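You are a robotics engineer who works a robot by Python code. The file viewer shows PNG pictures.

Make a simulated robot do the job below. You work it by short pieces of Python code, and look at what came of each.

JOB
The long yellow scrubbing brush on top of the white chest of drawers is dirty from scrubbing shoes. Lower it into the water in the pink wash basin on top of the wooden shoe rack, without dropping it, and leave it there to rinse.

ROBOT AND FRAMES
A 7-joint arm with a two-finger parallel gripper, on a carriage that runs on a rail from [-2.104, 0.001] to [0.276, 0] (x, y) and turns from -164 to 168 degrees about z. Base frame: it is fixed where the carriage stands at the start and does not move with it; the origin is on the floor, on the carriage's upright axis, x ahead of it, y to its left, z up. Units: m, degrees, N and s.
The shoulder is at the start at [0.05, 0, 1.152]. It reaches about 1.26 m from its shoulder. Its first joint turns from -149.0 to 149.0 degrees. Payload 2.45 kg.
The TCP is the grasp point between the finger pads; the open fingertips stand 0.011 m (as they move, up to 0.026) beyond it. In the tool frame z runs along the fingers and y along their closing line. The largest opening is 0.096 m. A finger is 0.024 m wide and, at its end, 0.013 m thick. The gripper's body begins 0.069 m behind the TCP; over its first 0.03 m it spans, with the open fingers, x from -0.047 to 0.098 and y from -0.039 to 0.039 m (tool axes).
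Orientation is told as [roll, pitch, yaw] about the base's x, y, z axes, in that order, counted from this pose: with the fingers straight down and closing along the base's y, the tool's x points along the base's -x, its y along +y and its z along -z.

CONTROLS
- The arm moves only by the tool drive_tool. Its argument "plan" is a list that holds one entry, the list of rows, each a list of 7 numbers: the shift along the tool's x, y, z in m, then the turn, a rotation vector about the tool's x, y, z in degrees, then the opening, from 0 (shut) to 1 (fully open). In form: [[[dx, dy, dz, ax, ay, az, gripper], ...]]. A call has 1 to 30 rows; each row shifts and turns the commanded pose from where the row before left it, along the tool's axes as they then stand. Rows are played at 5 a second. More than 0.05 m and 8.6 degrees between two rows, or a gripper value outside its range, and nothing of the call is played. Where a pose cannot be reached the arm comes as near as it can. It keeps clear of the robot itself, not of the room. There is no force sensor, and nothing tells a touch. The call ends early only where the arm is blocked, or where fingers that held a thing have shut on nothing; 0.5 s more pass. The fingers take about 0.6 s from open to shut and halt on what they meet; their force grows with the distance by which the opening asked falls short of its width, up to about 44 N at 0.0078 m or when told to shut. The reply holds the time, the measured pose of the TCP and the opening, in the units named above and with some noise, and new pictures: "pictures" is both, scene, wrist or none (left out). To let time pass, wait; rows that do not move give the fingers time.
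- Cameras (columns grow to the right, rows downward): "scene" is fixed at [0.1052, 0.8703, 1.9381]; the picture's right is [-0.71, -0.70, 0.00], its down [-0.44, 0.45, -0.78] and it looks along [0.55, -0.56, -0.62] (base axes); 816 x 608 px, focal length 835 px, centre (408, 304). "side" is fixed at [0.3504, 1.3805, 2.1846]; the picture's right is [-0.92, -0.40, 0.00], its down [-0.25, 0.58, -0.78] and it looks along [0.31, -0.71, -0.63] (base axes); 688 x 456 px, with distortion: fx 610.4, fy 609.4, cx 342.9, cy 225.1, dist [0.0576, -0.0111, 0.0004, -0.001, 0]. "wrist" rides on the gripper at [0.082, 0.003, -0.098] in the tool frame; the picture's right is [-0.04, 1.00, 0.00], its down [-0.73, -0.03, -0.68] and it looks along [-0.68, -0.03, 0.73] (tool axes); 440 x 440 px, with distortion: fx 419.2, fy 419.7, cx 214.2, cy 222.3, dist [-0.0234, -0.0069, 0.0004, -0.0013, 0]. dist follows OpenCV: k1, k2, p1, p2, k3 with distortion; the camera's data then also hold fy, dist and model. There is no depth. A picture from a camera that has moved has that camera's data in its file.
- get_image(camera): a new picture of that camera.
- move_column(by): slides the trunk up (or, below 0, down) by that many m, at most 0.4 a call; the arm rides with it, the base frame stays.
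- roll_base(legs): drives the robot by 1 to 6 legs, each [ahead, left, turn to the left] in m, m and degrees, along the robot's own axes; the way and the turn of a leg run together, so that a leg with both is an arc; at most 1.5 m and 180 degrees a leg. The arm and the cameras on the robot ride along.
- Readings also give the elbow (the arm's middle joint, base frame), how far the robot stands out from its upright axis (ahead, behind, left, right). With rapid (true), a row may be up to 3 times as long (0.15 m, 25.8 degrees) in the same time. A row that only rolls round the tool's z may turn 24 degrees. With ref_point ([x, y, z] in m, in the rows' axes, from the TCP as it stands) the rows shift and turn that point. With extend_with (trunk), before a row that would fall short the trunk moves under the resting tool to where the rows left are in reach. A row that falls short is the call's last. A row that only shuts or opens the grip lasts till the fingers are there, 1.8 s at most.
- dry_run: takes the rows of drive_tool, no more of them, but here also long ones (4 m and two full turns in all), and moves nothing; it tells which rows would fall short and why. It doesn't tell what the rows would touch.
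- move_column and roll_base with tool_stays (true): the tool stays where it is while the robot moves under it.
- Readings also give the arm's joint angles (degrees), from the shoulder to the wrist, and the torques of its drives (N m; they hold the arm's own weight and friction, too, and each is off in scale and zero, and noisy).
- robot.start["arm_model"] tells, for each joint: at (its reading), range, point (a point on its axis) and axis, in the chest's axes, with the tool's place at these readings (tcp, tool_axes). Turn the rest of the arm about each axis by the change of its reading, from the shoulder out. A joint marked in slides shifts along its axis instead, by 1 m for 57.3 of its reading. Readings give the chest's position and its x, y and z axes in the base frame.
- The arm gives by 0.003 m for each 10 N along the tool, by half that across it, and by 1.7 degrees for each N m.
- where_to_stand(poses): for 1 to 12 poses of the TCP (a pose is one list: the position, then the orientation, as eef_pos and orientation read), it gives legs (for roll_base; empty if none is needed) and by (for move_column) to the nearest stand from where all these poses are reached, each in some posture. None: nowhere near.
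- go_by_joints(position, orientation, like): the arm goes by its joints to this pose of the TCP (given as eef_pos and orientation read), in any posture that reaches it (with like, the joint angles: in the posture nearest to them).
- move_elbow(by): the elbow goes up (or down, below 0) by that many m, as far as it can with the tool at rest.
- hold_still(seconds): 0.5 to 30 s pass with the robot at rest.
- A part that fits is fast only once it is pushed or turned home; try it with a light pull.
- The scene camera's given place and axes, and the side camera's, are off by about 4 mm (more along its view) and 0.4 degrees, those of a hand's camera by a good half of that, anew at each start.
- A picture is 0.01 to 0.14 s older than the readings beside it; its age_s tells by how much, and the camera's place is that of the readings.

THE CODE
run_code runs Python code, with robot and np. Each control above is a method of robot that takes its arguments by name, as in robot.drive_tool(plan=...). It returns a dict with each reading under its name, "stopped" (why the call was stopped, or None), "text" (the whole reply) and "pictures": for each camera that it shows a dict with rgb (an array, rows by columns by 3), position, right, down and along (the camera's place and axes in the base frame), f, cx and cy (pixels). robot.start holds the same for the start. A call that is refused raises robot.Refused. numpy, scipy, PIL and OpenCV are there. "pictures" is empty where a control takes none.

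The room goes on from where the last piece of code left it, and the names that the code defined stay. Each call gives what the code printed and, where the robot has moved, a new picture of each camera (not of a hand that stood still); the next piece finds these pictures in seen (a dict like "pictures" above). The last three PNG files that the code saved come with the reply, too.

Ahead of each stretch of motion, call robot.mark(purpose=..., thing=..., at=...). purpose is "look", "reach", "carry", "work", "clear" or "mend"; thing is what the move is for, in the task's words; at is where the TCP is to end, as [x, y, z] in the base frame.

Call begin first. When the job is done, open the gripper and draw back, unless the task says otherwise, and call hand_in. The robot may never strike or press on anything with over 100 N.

Request:
begin()

```text
The code runs in /workdir/runs/start0.
clock: 0.0
eef_pos: [0.4521, 0.4737, 1.2321]
orientation: [0.2, -0.2, 0.1]
opening: 0.0961
joint angles: [-49.6, 115.5, 6.5, 6.5, 0.0, -115.2, 49.6]
joint torques: [0.34, 20.1, 16.91, 13.27, 0.04, -0.11, -0.01]
elbow: [0.3946, 0.4004, 1.4072]
trunk travel left (down, up): [-0.657, 0.053]
robot x, y, heading: [0.0035, 0.001, -0.1]
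stands out: [0.505, 2.314, 0.543, 0.219]
chest position: [-0.0005, -0.0002, 1.1533]
chest axes: [[1.0, 0.0, 0.0], [0.0, 1.0, 0.0], [0.0, 0.0, 1.0]]
at 0 s; pictures: scene, wrist, side
```

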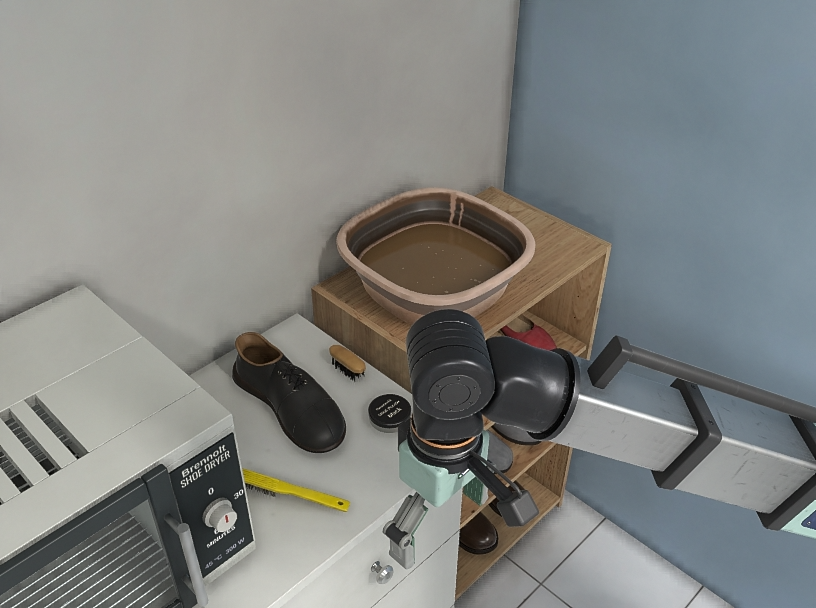

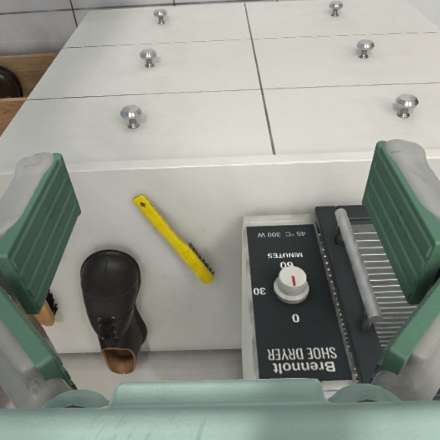

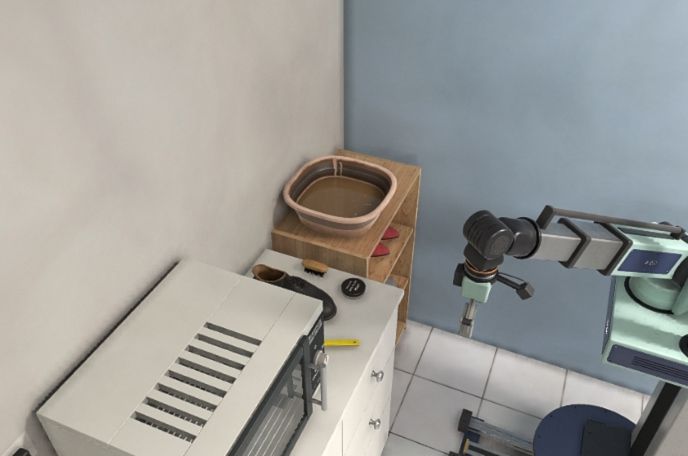

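```python
import cv2, numpy as np
from PIL import Image
S=robot.start
print(S.keys())
for k,v in S.items():
    if k not in('pictures',): print(k,v)
P=S['pictures']
for n,p in P.items():
    print(n,{k:v for k,v in p.items() if k!='rgb'})
def crop(p,box,s,name):
    im=Image.fromarray(np.asarray(p['rgb']).astype(np.uint8)).crop(box)
    im=im.resize((im.width*s,im.height*s),Image.BICUBIC); im.save(name)
crop(P['scene'],(220,420,380,560),6,'a.png')
crop(P['wrist'],(110,170,270,310),6,'b.png')
crop(P['scene'],(300,160,630,380),3,'c.png')
```

```text
dict_keys(['stopped', 'text', 'clock', 'eef_pos', 'orientation', 'opening', 'joint angles', 'joint torques', 'elbow', 'trunk travel left (down, up)', 'robot x, y, heading', 'stands out', 'chest position', 'chest axes', 'pictures', 'arm_model'])
stopped None
text clock: 0.0
eef_pos: [0.4521, 0.4737, 1.2321]
orientation: [0.2, -0.2, 0.1]
opening: 0.0961
joint angles: [-49.6, 115.5, 6.5, 6.5, 0.0, -115.2, 49.6]
joint torques: [0.34, 20.1, 16.91, 13.27, 0.04, -0.11, -0.01]
elbow: [0.3946, 0.4004, 1.4072]
trunk travel left (down, up): [-0.657, 0.053]
robot x, y, heading: [0.0035, 0.001, -0.1]
stands out: [0.505, 2.314, 0.543, 0.219]
chest position: [-0.0005, -0.0002, 1.1533]
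chest axes: [[1.0, 0.0, 0.0], [0.0, 1.0, 0.0], [0.0, 0.0, 1.0]]
clock 0.0
eef_pos [0.4521, 0.4737, 1.2321]
orientation [0.2, -0.2, 0.1]
opening 0.0961
joint angles [-49.6, 115.5, 6.5, 6.5, 0.0, -115.2, 49.6]
joint torques [0.34, 20.1, 16.91, 13.27, 0.04, -0.11, -0.01]
elbow [0.3946, 0.4004, 1.4072]
trunk travel left (down, up) [-0.657, 0.053]
robot x, y, heading [0.0035, 0.001, -0.1]
stands out [0.505, 2.314, 0.543, 0.219]
chest position [-0.0005, -0.0002, 1.1533]
chest axes [[1.0, 0.0, 0.0], [0.0, 1.0, 0.0], [0.0, 0.0, 1.0]]
arm_model {'at': [-49.61, 115.54, 6.54, 6.54, -0.01, -115.16, 49.61], 'range': [[-147.0, 147.0], [38.0, 138.0], [0.0, 17.0], [0.0, 17.0], [-164.0, 164.0], [-115.0, 115.0], [-172.0, 172.0]], 'point': [[0.05, 0.0, -0.13], [0.05, 0.0, 0.0], [0.3155, 0.3121, 0.1958], [0.3939, 0.4042, 0.2536], [0.3939, 0.4042, 0.2536], [0.4524, 0.4729, 0.2967], [0.4527, 0.4733, 0.2317]], 'axis': [[0.0, 0.0, -1.0], [0.7617, -0.648, 0.0], [0.5847, 0.6872, 0.4311], [0.5847, 0.6872, 0.4311], [0.5847, 0.6872, 0.4311], [0.7616, -0.648, 0.0001], [0.0043, 0.0049, -1.0]], 'slides': [False, False, True, True, False, False, False], 'tcp': [0.4533, 0.474, 0.0801], 'tool_axes': [[-1.0, 0.0, -0.0043], [0.0, 1.0, 0.0049], [0.0043, 0.0049, -1.0]]}
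scene {'position': array([0.1052, 0.8703, 1.9381]), 'right': array([-0.7136, -0.7006,  0.    ]), 'down': array([-0.4378,  0.446 , -0.7807]), 'along': array([ 0.5469, -0.5571, -0.625 ]), 'f': 835.2, 'cx': 408.0, 'cy': 304.0, 'age_s': 0.09}
wrist {'position': array([0.372 , 0.4758, 1.3304]), 'right': array([0.0411, 0.9992, 0.0047]), 'down': array([ 0.7297, -0.0332,  0.6829]), 'along': array([ 0.6825, -0.0247, -0.7305]), 'f': 419.2, 'cx': 214.2, 'cy': 222.3, 'fy': 419.7, 'dist': array([-0.0234, -0.0069,  0.0004, -0.0013,  0.    ]), 'model': 'radial', 'age_s': 0.031}
side {'position': array([0.3504, 1.3805, 2.1846]), 'right': array([-0.9185, -0.3954,  0.    ]), 'down': array([-0.2489,  0.5782, -0.777 ]), 'along': array([ 0.3072, -0.7137, -0.6295]), 'f': 610.4, 'cx': 342.9, 'cy': 225.1, 'fy': 609.4, 'dist': array([ 0.0576, -0.0111,  0.0004, -0.001 ,  0.    ]), 'model': 'radial', 'age_s': 0.076}
at 0 s; pictures: a.png, b.png, c.png
```

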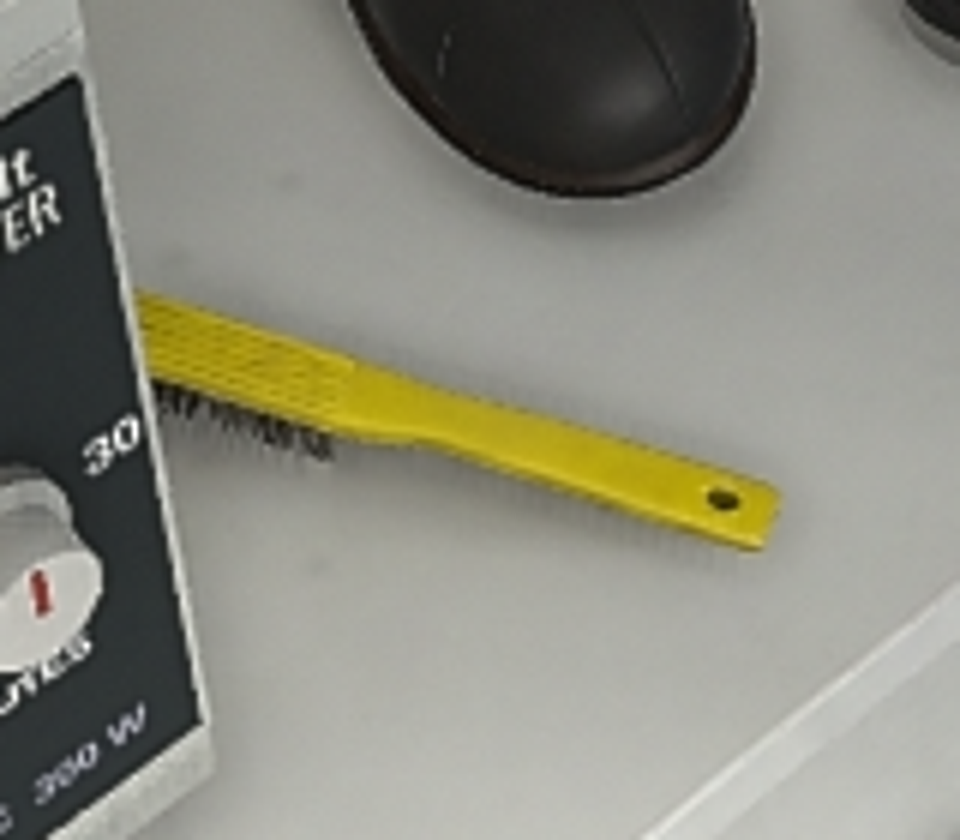

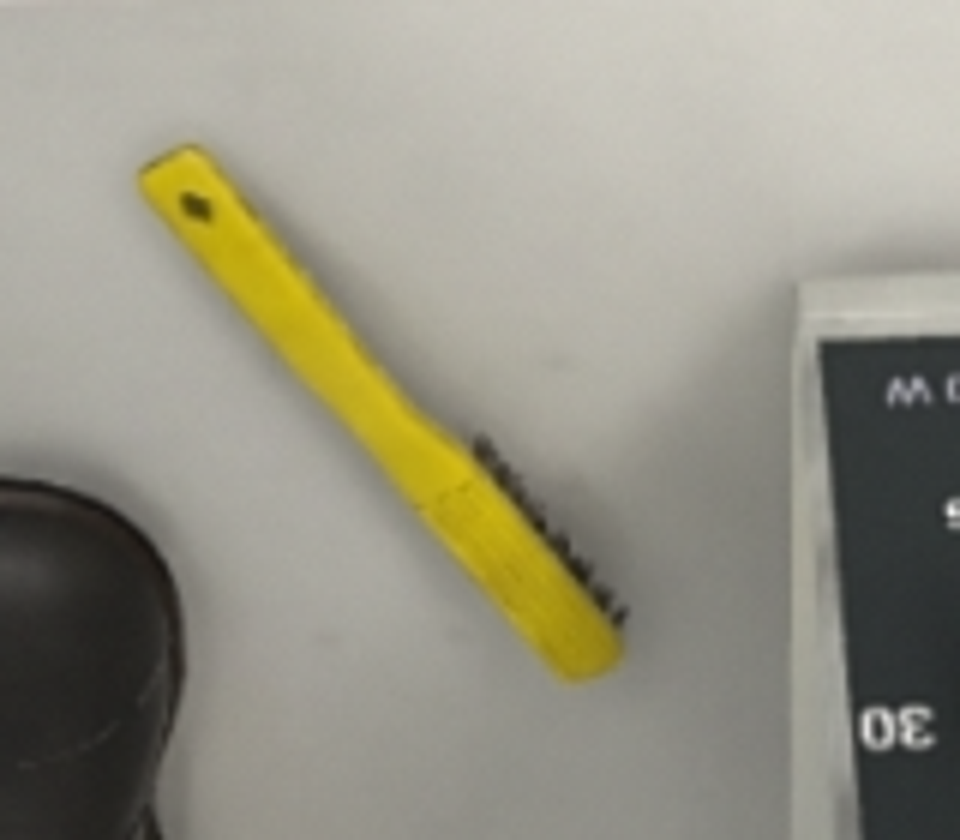

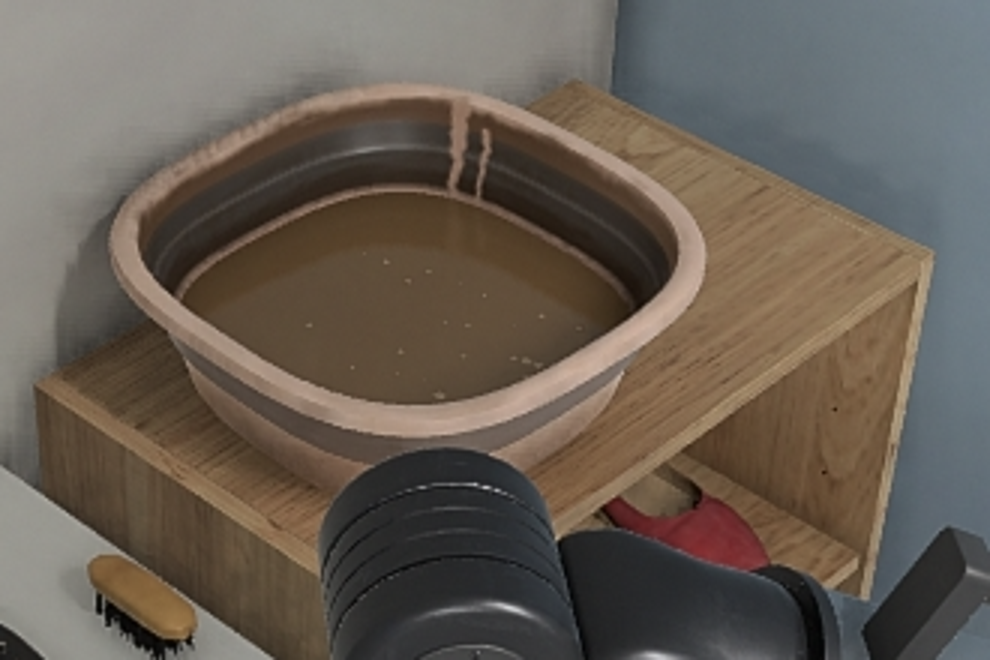

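```python
def ray(p,uv):
    K=np.array([[p['f'],0,p['cx']],[0,p.get('fy',p['f']),p['cy']],[0,0,1.]])
    d=np.array(p.get('dist',np.zeros(5)),float)
    n=cv2.undistortPoints(np.array([[uv]],float),K,d)[0,0]
    v=n[0]*np.array(p['right'])+n[1]*np.array(p['down'])+np.array(p['along'])
    return np.array(p['position'],float),v/np.linalg.norm(v)
def proj(p,X):
    X=np.atleast_2d(X)-np.array(p['position'])
    R=np.array([p['right'],p['down'],p['along']])
    c=X@R.T
    K=np.array([[p['f'],0,p['cx']],[0,p.get('fy',p['f']),p['cy']],[0,0,1.]])
    d=np.array(p.get('dist',np.zeros(5)),float)
    return cv2.projectPoints(c,np.zeros(3),np.zeros(3),K,d)[0][:,0]
def tri(*obs):
    A=np.zeros((3,3));b=np.zeros(3)
    for p,uv in obs:
        o,v=ray(p,uv);M=np.eye(3)-np.outer(v,v);A+=M;b+=M@o
    X=np.linalg.solve(A,b)
    return X.round(4),[np.round(proj(p,X)[0]-uv,1) for p,uv in obs]
def onz(p,uv,z):
    o,v=ray(p,uv);return (o+v*(z-o[2])/v[2]).round(4)
crop(P['side'],(260,135,440,285),6,'a.png')
crop(P['side'],(240,245,420,395),6,'b.png')
crop(P['wrist'],(0,0,440,440),2,'c.png')
```

```text
at 0 s; pictures: a.png, b.png, c.png
```

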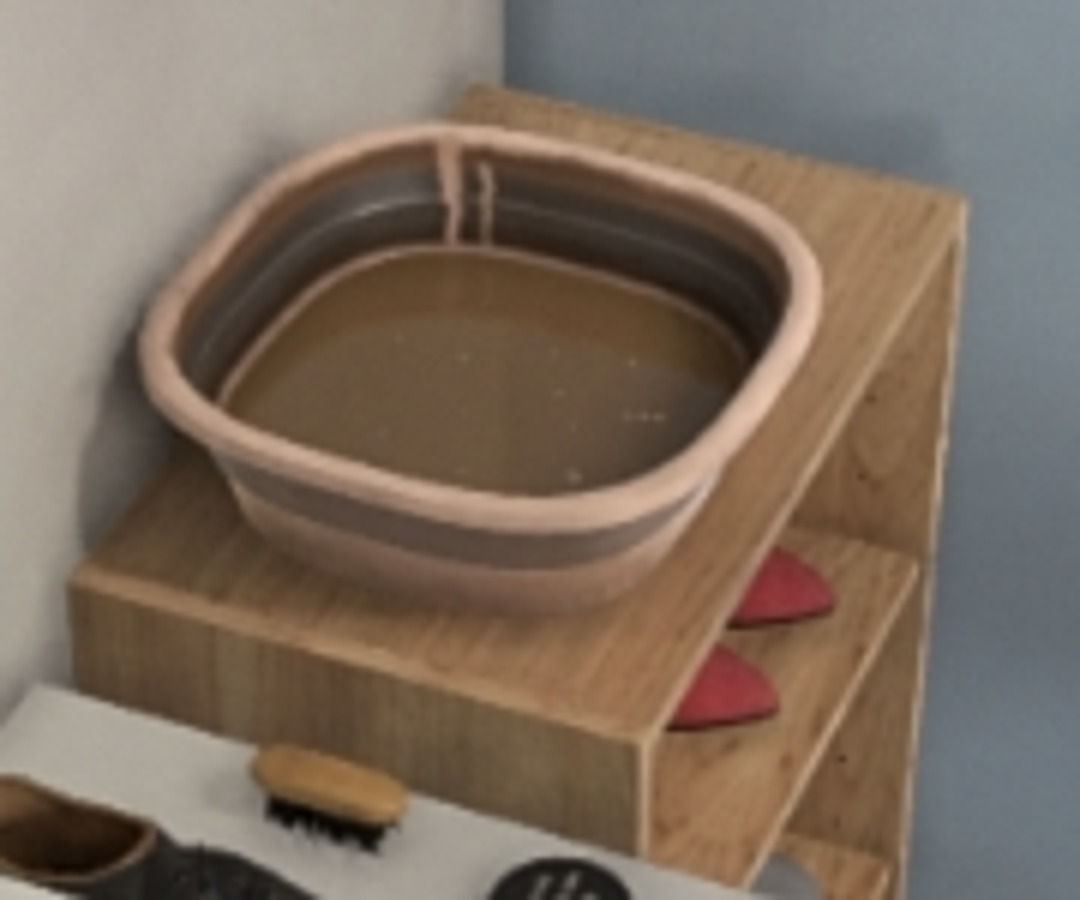

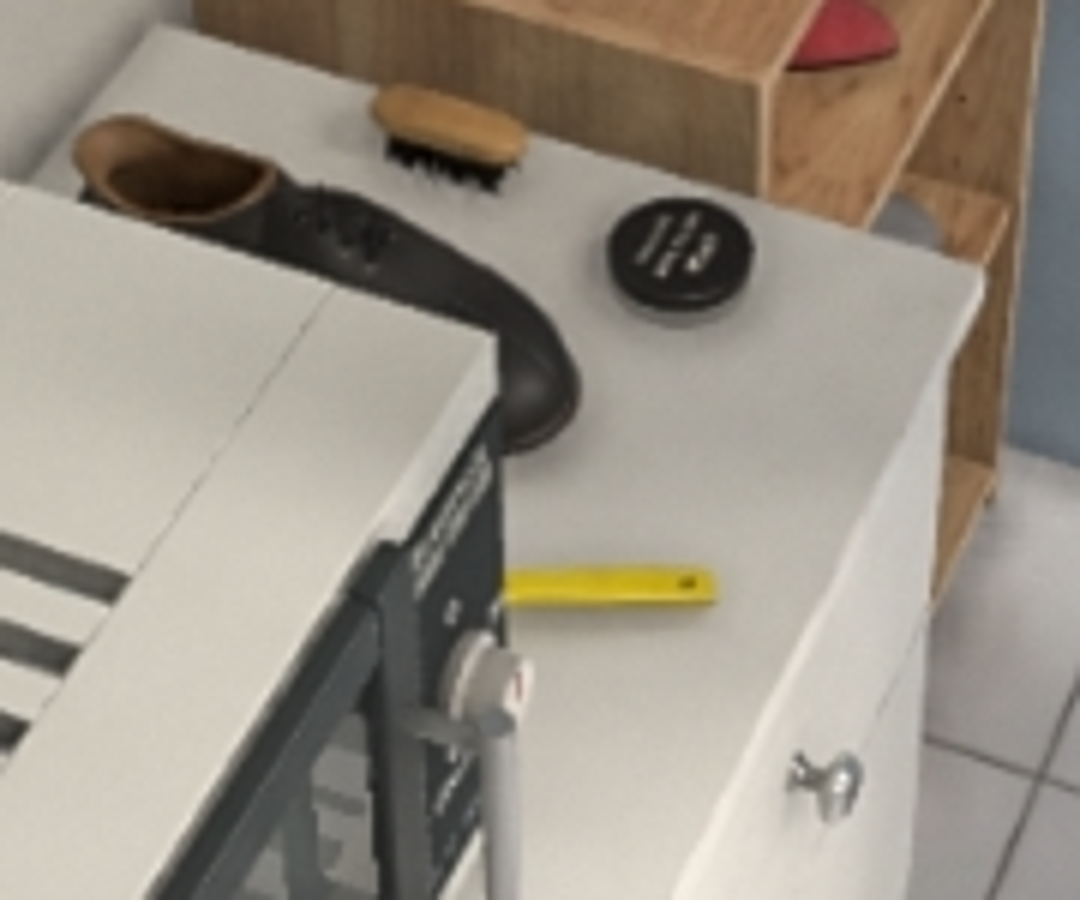

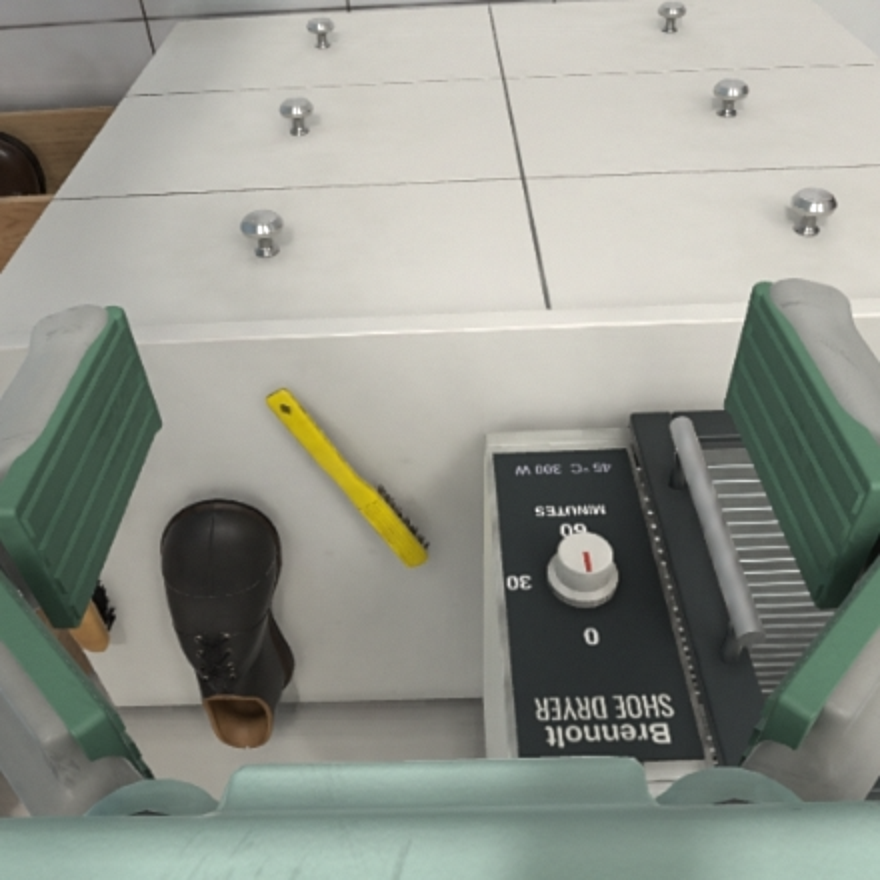

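```python
sc,wr,sd=P['scene'],P['wrist'],P['side']
A=lambda x,y:(220+x/6,420+y/6)   # scene brush
B=lambda x,y:(110+x/6,170+y/6)   # wrist brush
C=lambda x,y:(300+x/3,160+y/3)   # scene basin
D=lambda x,y:(260+x/6,135+y/6)   # side basin
E=lambda x,y:(240+x/6,245+y/6)   # side brush
print('hole',tri((sc,A(722,498)),(wr,B(197,207)),(sd,E(687,582))))
print('hole sw',tri((sc,A(722,498)),(wr,B(197,207))))
print('hole ss',tri((sc,A(722,498)),(sd,E(687,582))))
print('head start -y',tri((sc,A(355,362)),(wr,B(418,510))))
print('head start +y',tri((sc,A(330,420)),(wr,B(473,482))))
print('dryer bottom corner',tri((sc,A(214,770)),(wr,B(800,282))))
print('dryer top corner',tri((sc,(231,414)),(sd,E(495,338))))
print('knob',tri((sc,(385,574)),(wr,(131,113)),(sd,E(843,785))))
print('chest back corner',tri((sc,(298,314)),(sd,E(160,25))))
print('rack back near',tri((sc,C(36,385)),(sd,D(70,580))))
print('rack back far',tri((sc,C(577,80)),(sd,D(475,86))))
print('rack front far',tri((sc,C(934,254)),(sd,D(968,200))))
print('drip top',tri((sc,C(460,102)),(sd,D(448,142))))
print('drip2 top',tri((sc,C(486,130)),(sd,D(486,166))))
print('drip bot',tri((sc,C(453,192)),(sd,D(452,243))))
print('bubble',tri((sc,C(439,396)),(sd,D(574,476))))
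print('bubble',tri((sc,C(408,281)),(sd,D(465,357))))
print('bubble',tri((sc,C(542,316)),(sd,D(633,364))))
print('tin',tri((sc,(389,410)),(sd,E(680,250))))
```

```text
hole (array([0.7548, 0.3595, 0.8824]), [array([-0.3,  1.5]), array([-1.3,  1.7]), array([0.2, 0.3])])
hole sw (array([0.753 , 0.3605, 0.8843]), [array([0. , 1.7]), array([-1. ,  1.5])])
hole ss (array([0.7562, 0.3577, 0.8819]), [array([0. , 0.5]), array([-0.1, -0.3])])
head start -y (array([0.8495, 0.4033, 0.8935]), [array([-0.2,  1.7]), array([-1. ,  1.3])])
head start +y (array([0.8408, 0.4185, 0.8918]), [array([-0.1,  1.3]), array([-0.8,  1. ])])
dryer bottom corner (array([0.7811, 0.5025, 0.8852]), [array([0.1, 1. ]), array([-0.4,  0.9])])
dryer top corner (array([0.7794, 0.5023, 1.1706]), [array([-0.1,  1. ]), array([-0.1, -0.5])])
knob (array([0.6819, 0.3376, 0.7477]), [array([-0.6,  0.5]), array([-0.5,  0. ]), array([ 0.1, -0.2])])
chest back corner (array([1.1732, 0.099 , 0.8694]), [array([-0.1,  1.3]), array([-0.1, -0.8])])
rack back near (array([1.1734, 0.058 , 0.9122]), [array([-0.1,  1.2]), array([-0. , -0.7])])
rack back far (array([ 1.1821, -0.5149,  0.8994]), [array([-0.4,  1.7]), array([ 0.1, -1. ])])
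rack front far (array([ 0.8425, -0.5144,  0.8969]), [array([-0.2,  1. ]), array([ 0. , -0.6])])
drip top (array([ 1.0912, -0.268 ,  1.0245]), [array([-0.4,  1.7]), array([ 0.1, -1. ])])
drip2 top (array([ 1.0682, -0.2704,  1.0116]), [array([-0.3,  1.4]), array([ 0. , -0.8])])
drip bot (array([ 1.0845, -0.2572,  0.9601]), [array([-0.2,  0.9]), array([ 0. , -0.6])])
bubble (array([ 0.9321, -0.0759,  0.9613]), [array([-0.1,  0.7]), array([-0. , -0.4])])
bubble (array([ 1.03  , -0.1519,  0.963 ]), [array([-0.1,  1. ]), array([-0. , -0.6])])
bubble (array([ 0.9418, -0.1872,  0.9602]), [array([-0.2,  1.1]), array([-0. , -0.7])])
tin (array([0.8368, 0.172 , 0.8934]), [array([-0. ,  0.5]), array([-0. , -0.3])])
at 0 s; pictures: none, as the robot has not moved
```

```python
def avg(cam,n=8):
    ims=[]
    for i in range(n):
        r=robot.get_image(camera=cam);p=r['pictures'][cam];ims.append(np.asarray(p['rgb'],float))
    p=dict(p);p['rgb']=np.mean(ims,0).round().astype(np.uint8);return p
sc2,sd2,wr2=avg('scene'),avg('side'),avg('wrist')
print({k:v for k,v in wr2.items() if k!='rgb'})
for nm,uv,z in [('tail -y',B(138,178),.882),('tail +y',B(197,143),.882),('head end',B(597,672),.90),('head -y',B(560,678),.90),('head +y',B(622,640),.90),('neck -y',B(365,440),.89),('neck +y',B(410,405),.89),('mid -y',B(270,345),.887),('mid +y',B(325,305),.887)]:
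    print(nm,onz(wr,uv,z))
print('shoe toe',onz(sc,A(600,197),.875),onz(sc,A(480,165),.875),onz(sc,A(400,90),.875))
rim=[(112,250),(130,195),(200,140),(300,98),(380,85),(460,90),(550,122),(640,170),(695,220),(706,265),(680,315),(600,365),(500,410),(420,425),(330,410),(240,368),(150,312)]
print('rim outer');
for uv in rim: print(onz(sc,C(*uv),1.025))
wat=[(182,298),(230,255),(300,215),(370,193),(440,193),(500,215),(570,255),(620,295),(633,312)]
print('water')
for uv in wat: print(onz(sc,C(*uv),.961))
crop(sc2,(320,170,550,340),5,'a.png')
crop(sd2,(270,140,430,270),7,'b.png')
crop(sc2,(235,450,365,530),8,'c.png')
```

```text
{'position': array([0.372 , 0.4758, 1.3304]), 'right': array([0.0411, 0.9992, 0.0047]), 'down': array([ 0.7297, -0.0332,  0.6829]), 'along': array([ 0.6825, -0.0247, -0.7305]), 'f': 419.2, 'cx': 214.2, 'cy': 222.3, 'fy': 419.7, 'dist': array([-0.0234, -0.0069,  0.0004, -0.0013,  0.    ]), 'model': 'radial', 'age_s': 0.031}
tail -y [0.7427 0.3494 0.882 ]
tail +y [0.7329 0.3648 0.882 ]
head end [0.906  0.4482 0.9   ]
head -y [0.9081 0.4381 0.9   ]
head +y [0.8929 0.4555 0.9   ]
neck -y [0.8238 0.3938 0.89  ]
neck +y [0.8119 0.4063 0.89  ]
mid -y [0.7927 0.3738 0.887 ]
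mid +y [0.7801 0.3889 0.887 ]
shoe toe [0.8622 0.3085 0.875 ] [0.895  0.3243 0.875 ] [0.9328 0.3222 0.875 ]
rim outer
[1.132  0.0184 1.025 ]
[ 1.1714 -0.0327  1.025 ]
[ 1.1879 -0.1119  1.025 ]
[ 1.1781 -0.1986  1.025 ]
[ 1.1503 -0.2506  1.025 ]
[ 1.1055 -0.2851  1.025 ]
[ 1.0326 -0.2969  1.025 ]
[ 0.9499 -0.2927  1.025 ]
[ 0.8865 -0.2709  1.025 ]
[ 0.8499 -0.2351  1.025 ]
[ 0.8281 -0.1808  1.025 ]
[ 0.8307 -0.1064  1.025 ]
[ 0.8447 -0.0311  1.025 ]
[0.8687 0.0124 1.025 ]
[0.9162 0.0391 1.025 ]
[0.9835 0.0478 1.025 ]
[1.0646 0.047  1.025 ]
water
[ 1.1284 -0.0364  0.961 ]
[ 1.1419 -0.0939  0.961 ]
[ 1.1424 -0.1622  0.961 ]
[ 1.1267 -0.2168  0.961 ]
[ 1.0913 -0.2515  0.961 ]
[ 1.0425 -0.2603  0.961 ]
[ 0.9758 -0.2569  0.961 ]
[ 0.9216 -0.2443  0.961 ]
[ 0.9031 -0.2353  0.961 ]
at 0 s; pictures: a.png, b.png, c.png
```

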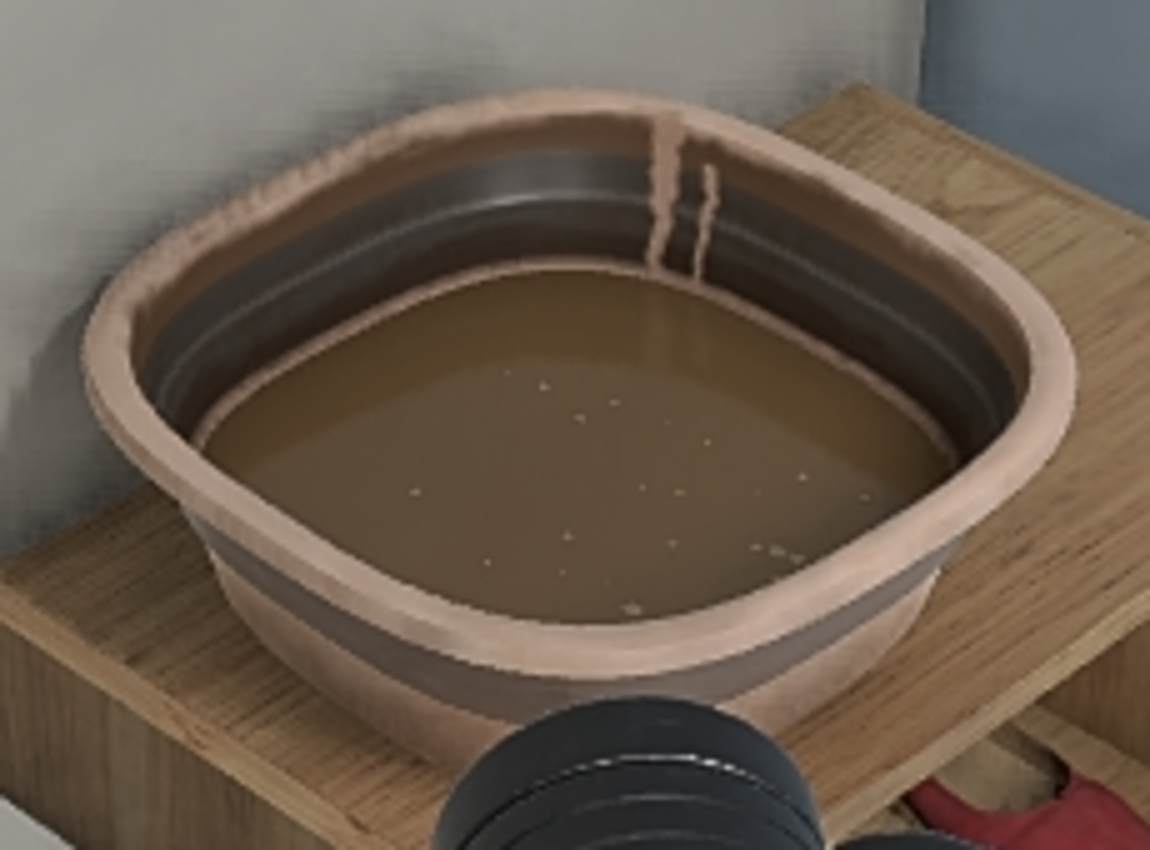

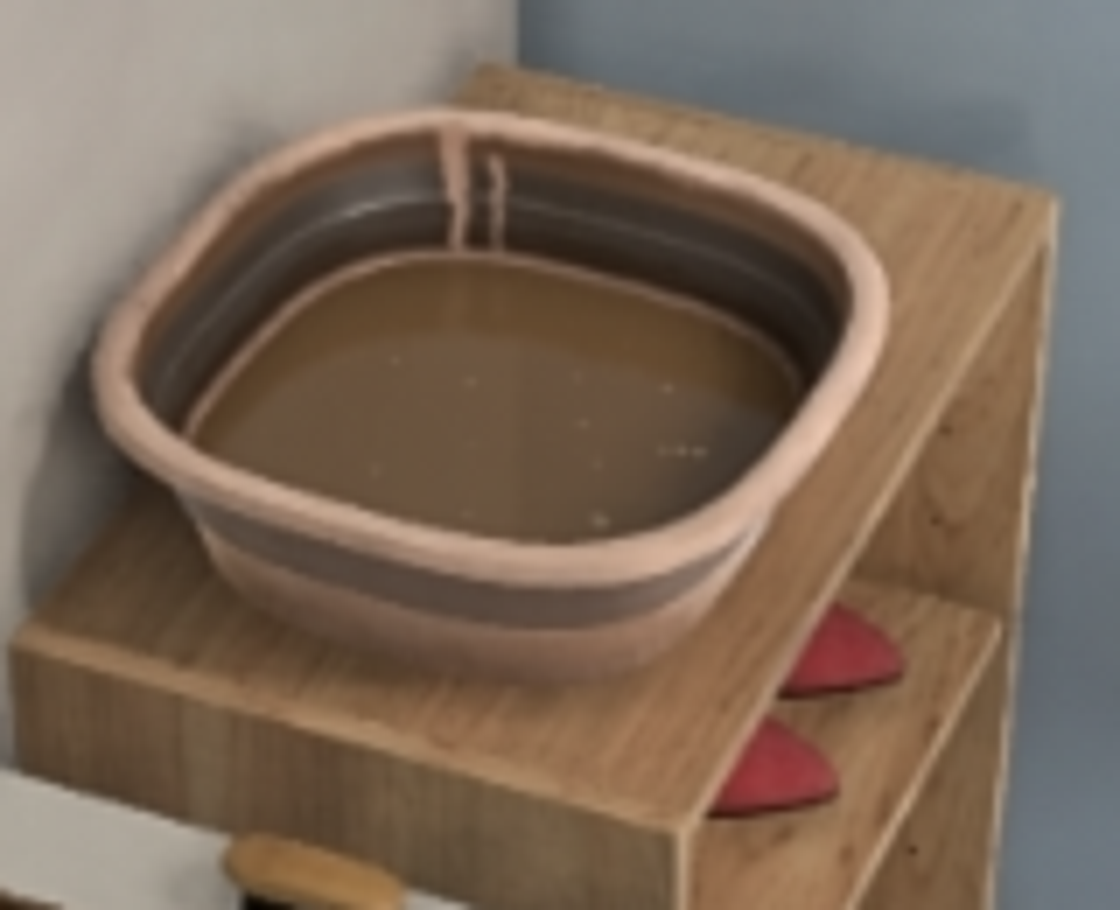

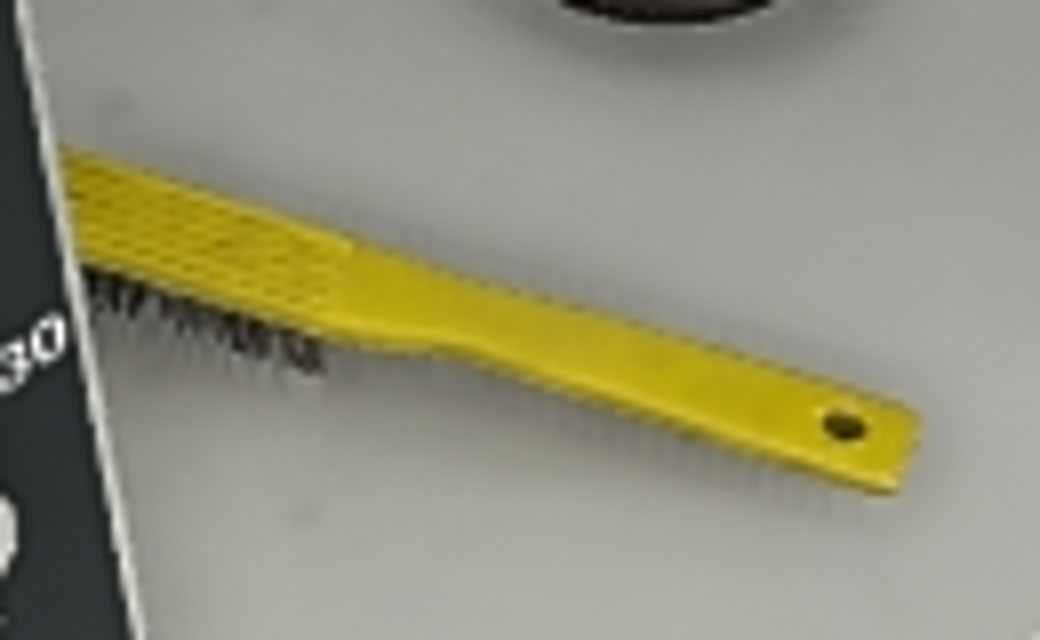

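```python
crop(sc2,(370,290,730,608),3,'a.png')
crop(sd2,(370,200,650,456),4,'b.png')
for uv in [(541,584),(605,518),(702,585)]: print('sc',uv,onz(sc,uv,0))
for uv in [(414,375),(433,327),(497,346),(486,398),(566,370),(390,431)]: print('sd',uv,onz(sd,uv,0))
for uv in [(73,10),(174,5)]: print('wr',uv,onz(wr,uv,0))
print('cap',tri((sc,(453,393)),(sd,(500,241))))
```

```text
sc (541, 584) [ 0.7314 -0.2644  0.    ]
sc (605, 518) [ 0.731  -0.5581 -0.    ]
sc (702, 585) [ 0.4292 -0.5569  0.    ]
sd (414, 375) [ 0.7225 -0.2662  0.    ]
sd (433, 327) [ 0.7258 -0.5636  0.    ]
sd (497, 346) [ 0.4268 -0.5701  0.    ]
sd (486, 398) [ 0.4102 -0.2752  0.    ]
sd (566, 370) [ 0.1245 -0.5577  0.    ]
sd (390, 431) [0.7263 0.0307 0.    ]
wr (73, 10) [0.7362 0.0487 0.    ]
wr (174, 5) [0.7365 0.3491 0.    ]
cap (array([0.4203, 0.4968, 1.4616]), [array([ 0.3, -5.9]), array([0.6, 2.6])])
at 0 s; pictures: a.png, b.png
```

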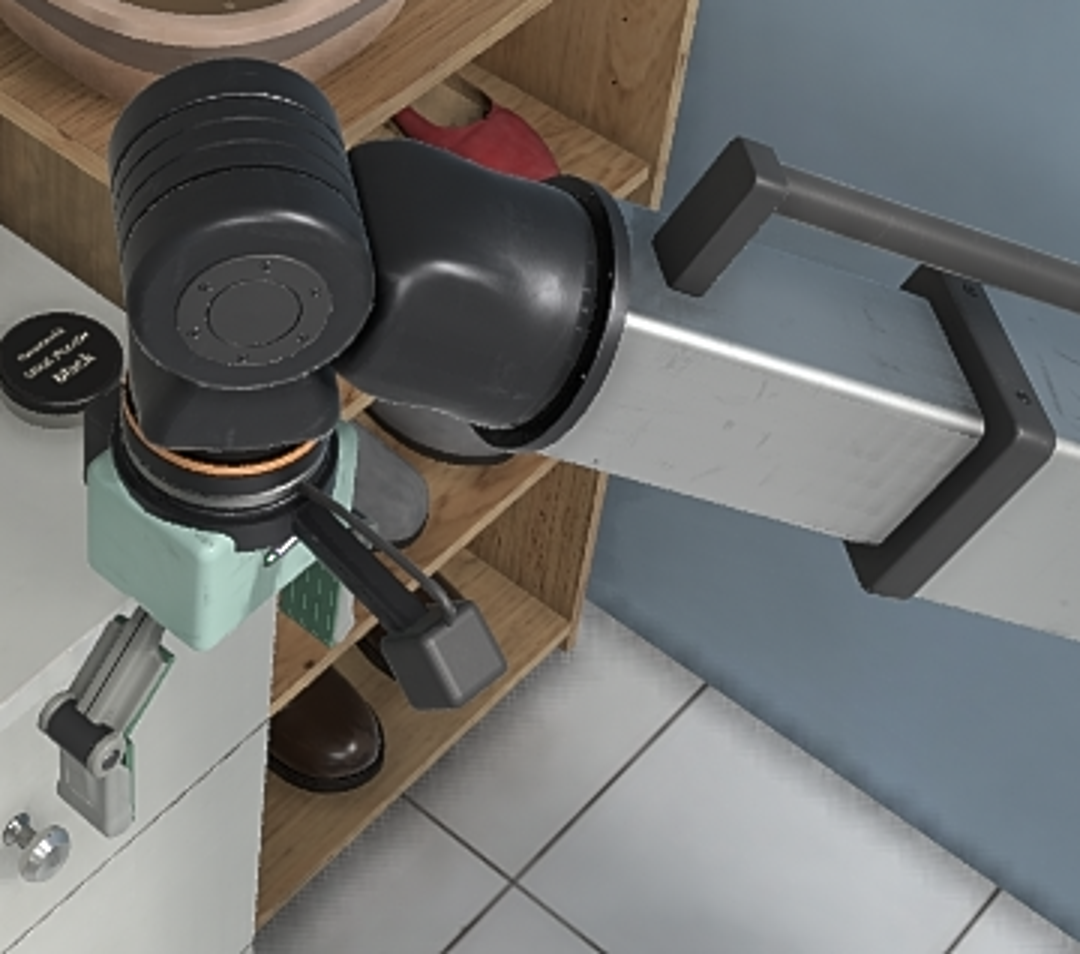

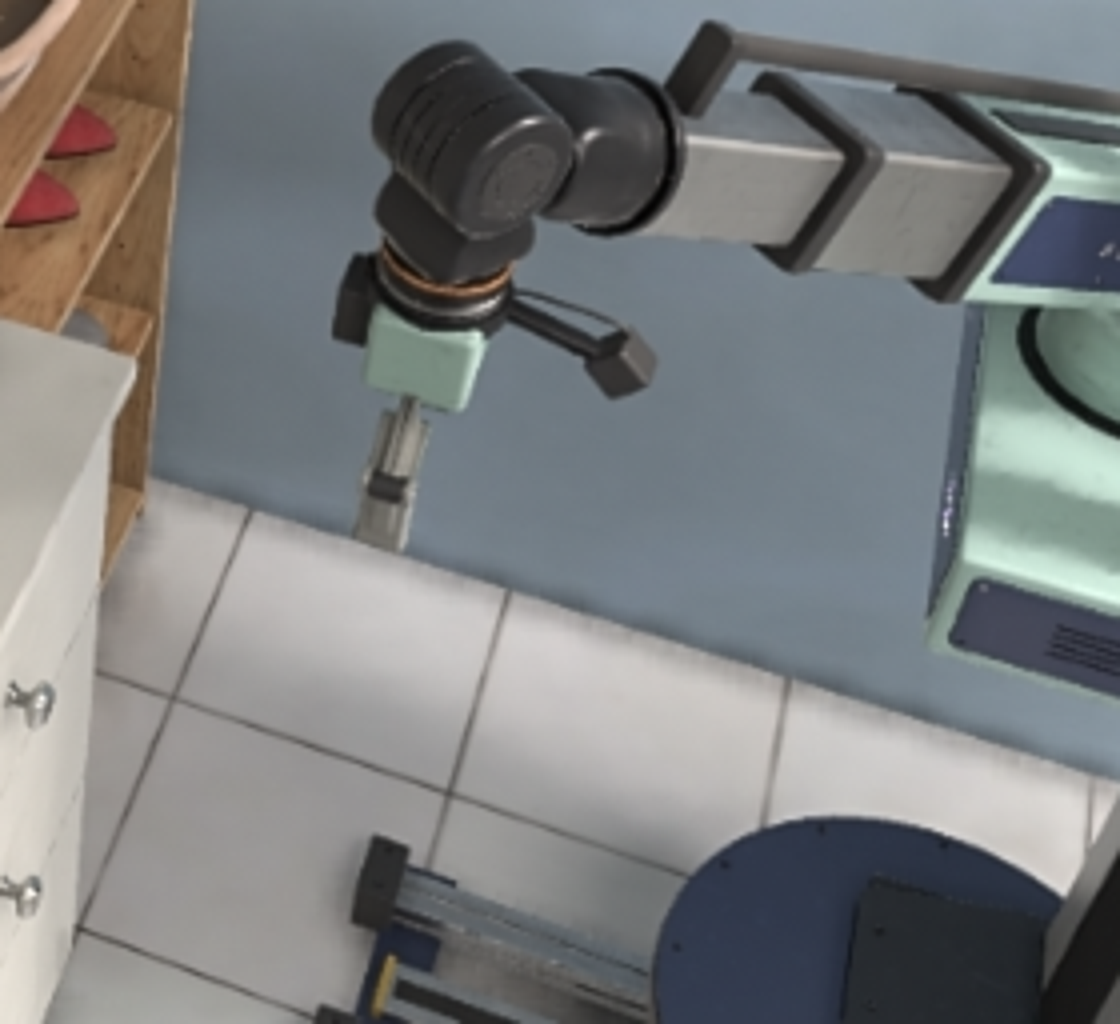

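```python
from scipy.spatial.transform import Rotation as Ro, Slerp
from scipy.optimize import least_squares
F=lambda x,y:(370+x/3,290+y/3); G=lambda x,y:(370+x/4,200+y/4)
H=lambda x,y:(320+x/5,170+y/5); I=lambda x,y:(270+x/7,140+y/7)
cams={'sc':sc,'sd':sd,'wr':wr}
pts={
'hole':{'sc':A(722,498),'wr':B(197,207),'sd':E(687,582)},
'hs1':{'sc':A(355,362),'wr':B(418,510)},
'dryb':{'sc':A(214,770),'wr':B(800,282)},
'pan':{'sc':A(200,722),'wr':B(818,342)},
'pant':{'sc':A(76,72),'wr':(259.5,379)},
'dryt':{'sc':(231,414),'sd':E(495,338)},
'knob':{'sc':F(46,853),'wr':(131,113),'sd':E(843,785)},
'cb':{'sc':(298,314),'sd':E(160,25)},
'cf':{'sd':E(982,268)},
'r1':{'sc':C(36,385),'sd':I(8,645)},
'r2':{'sc':H(860,83),'sd':I(485,63)},
'r3':{'sc':C(934,254),'sd':I(1060,197)},
'r4':{'sd':I(683,835)},
'd1':{'sc':H(668,117),'sd':I(453,130)},
'd2':{'sc':H(710,168),'sd':I(496,158)},
'b1':{'sc':H(632,609),'sd':I(600,519)},
'b2':{'sc':H(579,418),'sd':I(471,381)},
'b3':{'sc':H(803,477),'sd':I(668,388)},
'b4':{'sc':H(415,492),'sd':I(376,469)},
'b5':{'sc':H(680,492),'sd':I(583,424)},
't00':{'sc':F(513,881),'sd':G(173,697)},
't0w':{'sc':F(706,686),'sd':G(251,511)},
't1w':{'sc':F(999,890),'sd':G(509,591)},
't10':{'sd':G(449,793)},
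't01':{'sd':G(80,930)},
't2w':{'sd':G(789,678)},
'cap':{'sc':F(254,311),'sd':G(522,180)},
}
def adj(p,x):
    q=dict(p);R=Ro.from_rotvec(x[3:]).as_matrix()
    q['position']=np.array(p['position'])+x[:3]
    for k in('right','down','along'):q[k]=R@np.array(p[k])
    return q
def cons(X):
    r=[]
    for k in X:
        if k[0]=='t' and k[1].isdigit(): r.append(X[k][2]/.001)
    eq=lambda a,b,i,s=.001:r.append((X[a][i]-X[b][i])/s)
    for k in('r2','r3','r4'):eq('r1',k,2)
    for k in('b2','b3','b4','b5'):eq('b1',k,2)
    eq('cb','cf',2);eq('cb','cf',1,.002)
    eq('r1','r2',0,.002);eq('r3','r4',0,.002);eq('r1','r4',1,.002);eq('r2','r3',1,.002)
    eq('t00','t0w',0,.002);eq('t00','t01',0,.002);eq('t10','t1w',0,.002);eq('t00','t10',1,.002);eq('t0w','t1w',1,.002);eq('t0w','t2w',1,.002)
    eq('pan','pant',0);eq('pan','pant',1)
    w=np.array([.4512,.4726,1.449]);a=np.array([.7616,-.648,0]);d=X['cap']-w;d=d-a*(a@d);r+=list(d/.002)
    return r
def BA(cams,pts,cons):
    cn=list(cams);pn=list(pts)
    X0=[]
    for k in pn:
        o=[(cams[c],uv) for c,uv in pts[k].items()]
        X0.append(tri(*o)[0] if len(o)>1 else onz(*o[0],0 if k[0]=='t' else .89))
    def un(x):
        return {c:adj(cams[c],x[6*i:6*i+6]) for i,c in enumerate(cn)},dict(zip(pn,x[6*len(cn):].reshape(-1,3)))
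    def f(x):
        cs,X=un(x);r=[]
        for i,c in enumerate(cn):
            s=.6 if c[0]=='w' else 1
            r+=list(x[6*i:6*i+3]/(.004*s))+list(x[6*i+3:6*i+6]/(np.radians(.3)*s))
        for k in pn:
            for c,uv in pts[k].items(): r+=list((proj(cs[c],X[k])[0]-uv)/.5)
        return np.array(r+cons(X))
    s=least_squares(f,np.r_[np.zeros(6*len(cn)),np.ravel(X0)],loss='soft_l1',x_scale=.01)
    print(s.cost,s.x[:6*len(cn)].reshape(-1,6).round(4))
    return un(s.x)
cs,X=BA(cams,pts,cons)
for k in X:print(k,X[k].round(4),[np.round(proj(cs[c],X[k])[0]-uv,1) for c,uv in pts[k].items()])

R0=np.diag([-1.,1,-1])
def Rof(o):return Ro.from_euler('xyz',o,degrees=True).as_matrix()@R0
def rows_from(st,poses):
    p=np.array(st['eef_pos'],float);R=Rof(st['orientation']);out=[]
    for q,o,g in poses:
        Q=Rof(o);out.append([*map(float,R.T@(np.array(q)-p)),*map(float,Ro.from_matrix(R.T@Q).as_rotvec(degrees=True)),float(g)]);p=np.array(q,float);R=Q
    return out
print(robot.where_to_stand(poses=[[.81,.395,1.0,0,0,28.5],[.81,.395,.9,0,0,28.5],[1.0,-.125,1.12,0,0,0],[1.0,-.125,.935,0,0,0]])['text'])
```

```text
10.775981821370433 [[ 0.003  -0.0026 -0.005   0.0017  0.0025  0.007 ]
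 [-0.0005  0.0086  0.0001  0.0017 -0.0046 -0.0003]
 [-0.0012 -0.001   0.0017  0.0008  0.0016 -0.0002]]
hole [0.7664 0.3562 0.8647] [array([0.2, 0.2]), array([-0.1,  0.3]), array([-0.1,  0.2])]
hs1 [0.8604 0.4023 0.8795] [array([ 0. , -0.2]), array([ 0.1, -0.2])]
dryb [0.7895 0.5034 0.8725] [array([-0. , -0.3]), array([ 0.1, -0.3])]
pan [0.7875 0.506  0.8966] [array([-0.2, -0.2]), array([-0.1, -0.2])]
pant [0.7877 0.5057 1.1259] [array([-0. ,  1.2]), array([-0.1,  0.3])]
dryt [0.788  0.5028 1.159 ] [array([-0. ,  0.1]), array([-0. , -0.2])]
knob [0.6934 0.3318 0.7229] [array([ 0. , -0.2]), array([ 0.1, -0.1]), array([-0. ,  0.1])]
cb [1.1839 0.1015 0.8585] [array([ 0., -0.]), array([-0. ,  0.2])]
cf [0.7087 0.102  0.8584] [array([ 0. , -0.1])]
r1 [1.1852 0.0599 0.9003] [array([-0.1,  0.1]), array([ 0.2, -0.1])]
r2 [ 1.1849 -0.4985  0.9007] [array([-0.1,  0.2]), array([-0.2,  0. ])]
r3 [ 0.8453 -0.4973  0.9001] [array([0.1, 0. ]), array([ 0. , -0.3])]
r4 [0.8447 0.0601 0.9002] [array([-0.1, -0.1])]
d1 [ 1.0965 -0.26    1.0225] [array([-0.1,  0.3]), array([ 0. , -0.7])]
d2 [ 1.0743 -0.2625  1.007 ] [array([ 0., -0.]), array([0., 0.])]
b1 [ 0.9386 -0.0706  0.9557] [array([ 0. , -0.1]), array([0. , 0.2])]
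b2 [ 1.0385 -0.1473  0.9558] [array([ 0.1, -0. ]), array([-0.1,  0.2])]
b3 [ 0.9481 -0.1804  0.9557] [array([0., 0.]), array([-0., -0.])]
b4 [ 1.0505 -0.0654  0.9556] [array([-0.1, -0.2]), array([0.2, 0.2])]
b5 [ 0.9755 -0.1383  0.9557] [array([0. , 0.1]), array([-0.1, -0.2])]
t00 [ 7.349e-01 -2.549e-01  2.000e-04] [array([0.1, 0.1]), array([0.1, 0.2])]
t0w [ 7.345e-01 -5.455e-01 -1.000e-04] [array([-0. , -0.1]), array([-0., -0.])]
t1w [ 0.432  -0.5454 -0.    ] [array([-0.1, -0.1]), array([0.1, 0.1])]
t10 [ 4.326e-01 -2.545e-01 -1.000e-04] [array([ 0.2, -0.1])]
t01 [ 0.734   0.0494 -0.    ] [array([-0.2, -0.1])]
t2w [ 1.294e-01 -5.458e-01  1.000e-04] [array([-0. ,  0.1])]
cap [0.4231 0.497  1.4488] [array([ 0. , -0.1]), array([0.1, 0.2])]
legs: [[0.15, -0.0001, 0.0]]
by: 0.0
at 0 s; pictures: scene, wrist, side
```

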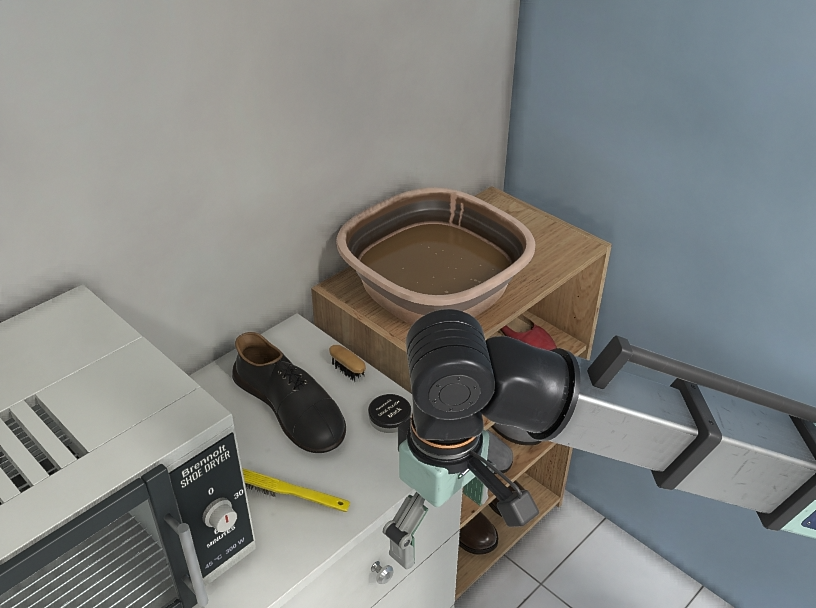

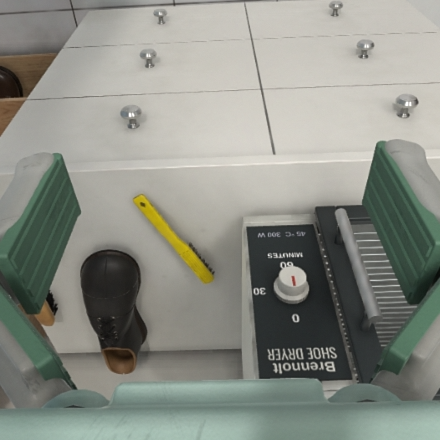

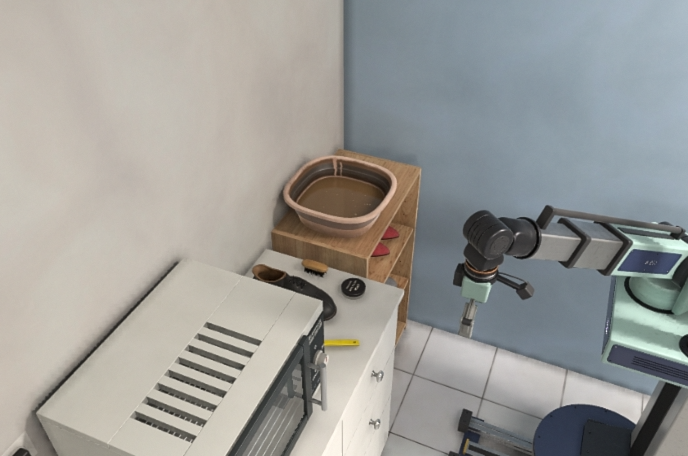

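```python
s_,d_,w_=cs['sc'],cs['sd'],cs['wr']
for nm,uv,z in [('tail -y',B(138,178),.863),('tail +y',B(197,143),.863),('head end',B(597,672),.888),('neck -y',B(365,440),.875),('neck +y',B(410,405),.875),('mid -y',B(270,345),.871),('mid +y',B(325,305),.871)]:
    print(nm,onz(w_,uv,z))
ro=np.array([onz(s_,C(*uv),1.023) for uv in rim]);print(ro.min(0),ro.max(0),(ro.min(0)+ro.max(0))/2)
print(np.array([onz(s_,C(*uv),.956) for uv in wat]))
path=[([.80,.38,.99],[0,0,28.5],.5),([.83,.395,.888],[0,0,28.5],.5),([.83,.38,1.08],[0,0,28.5],0),([1.0,-.12,1.10],[0,0,20],0),([1.0,-.12,.935],[0,0,20],0),([1.0,-.12,1.13],[0,0,20],0)]
print(robot.dry_run(plan=[rows_from(S,path)])['text'])
```

```text
tail -y [0.7573 0.3431 0.863 ]
tail +y [0.7472 0.3591 0.863 ]
head end [0.9201 0.4466 0.888 ]
neck -y [0.8382 0.3901 0.875 ]
neck +y [0.826  0.4031 0.875 ]
mid -y [0.8069 0.3692 0.871 ]
mid +y [0.7938 0.3848 0.871 ]
[ 0.8309 -0.2822  1.023 ] [1.1867 0.0588 1.023 ] [ 1.0088 -0.1117  1.023 ]
[[ 1.1309 -0.0265  0.956 ]
 [ 1.1446 -0.0835  0.956 ]
 [ 1.1455 -0.1514  0.956 ]
 [ 1.1302 -0.2057  0.956 ]
 [ 1.0953 -0.2406  0.956 ]
 [ 1.0468 -0.2498  0.956 ]
 [ 0.9806 -0.2471  0.956 ]
 [ 0.9266 -0.235   0.956 ]
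 [ 0.9082 -0.2262  0.956 ]]
every row is in reach
at 0 s; pictures: scene, wrist, side
```

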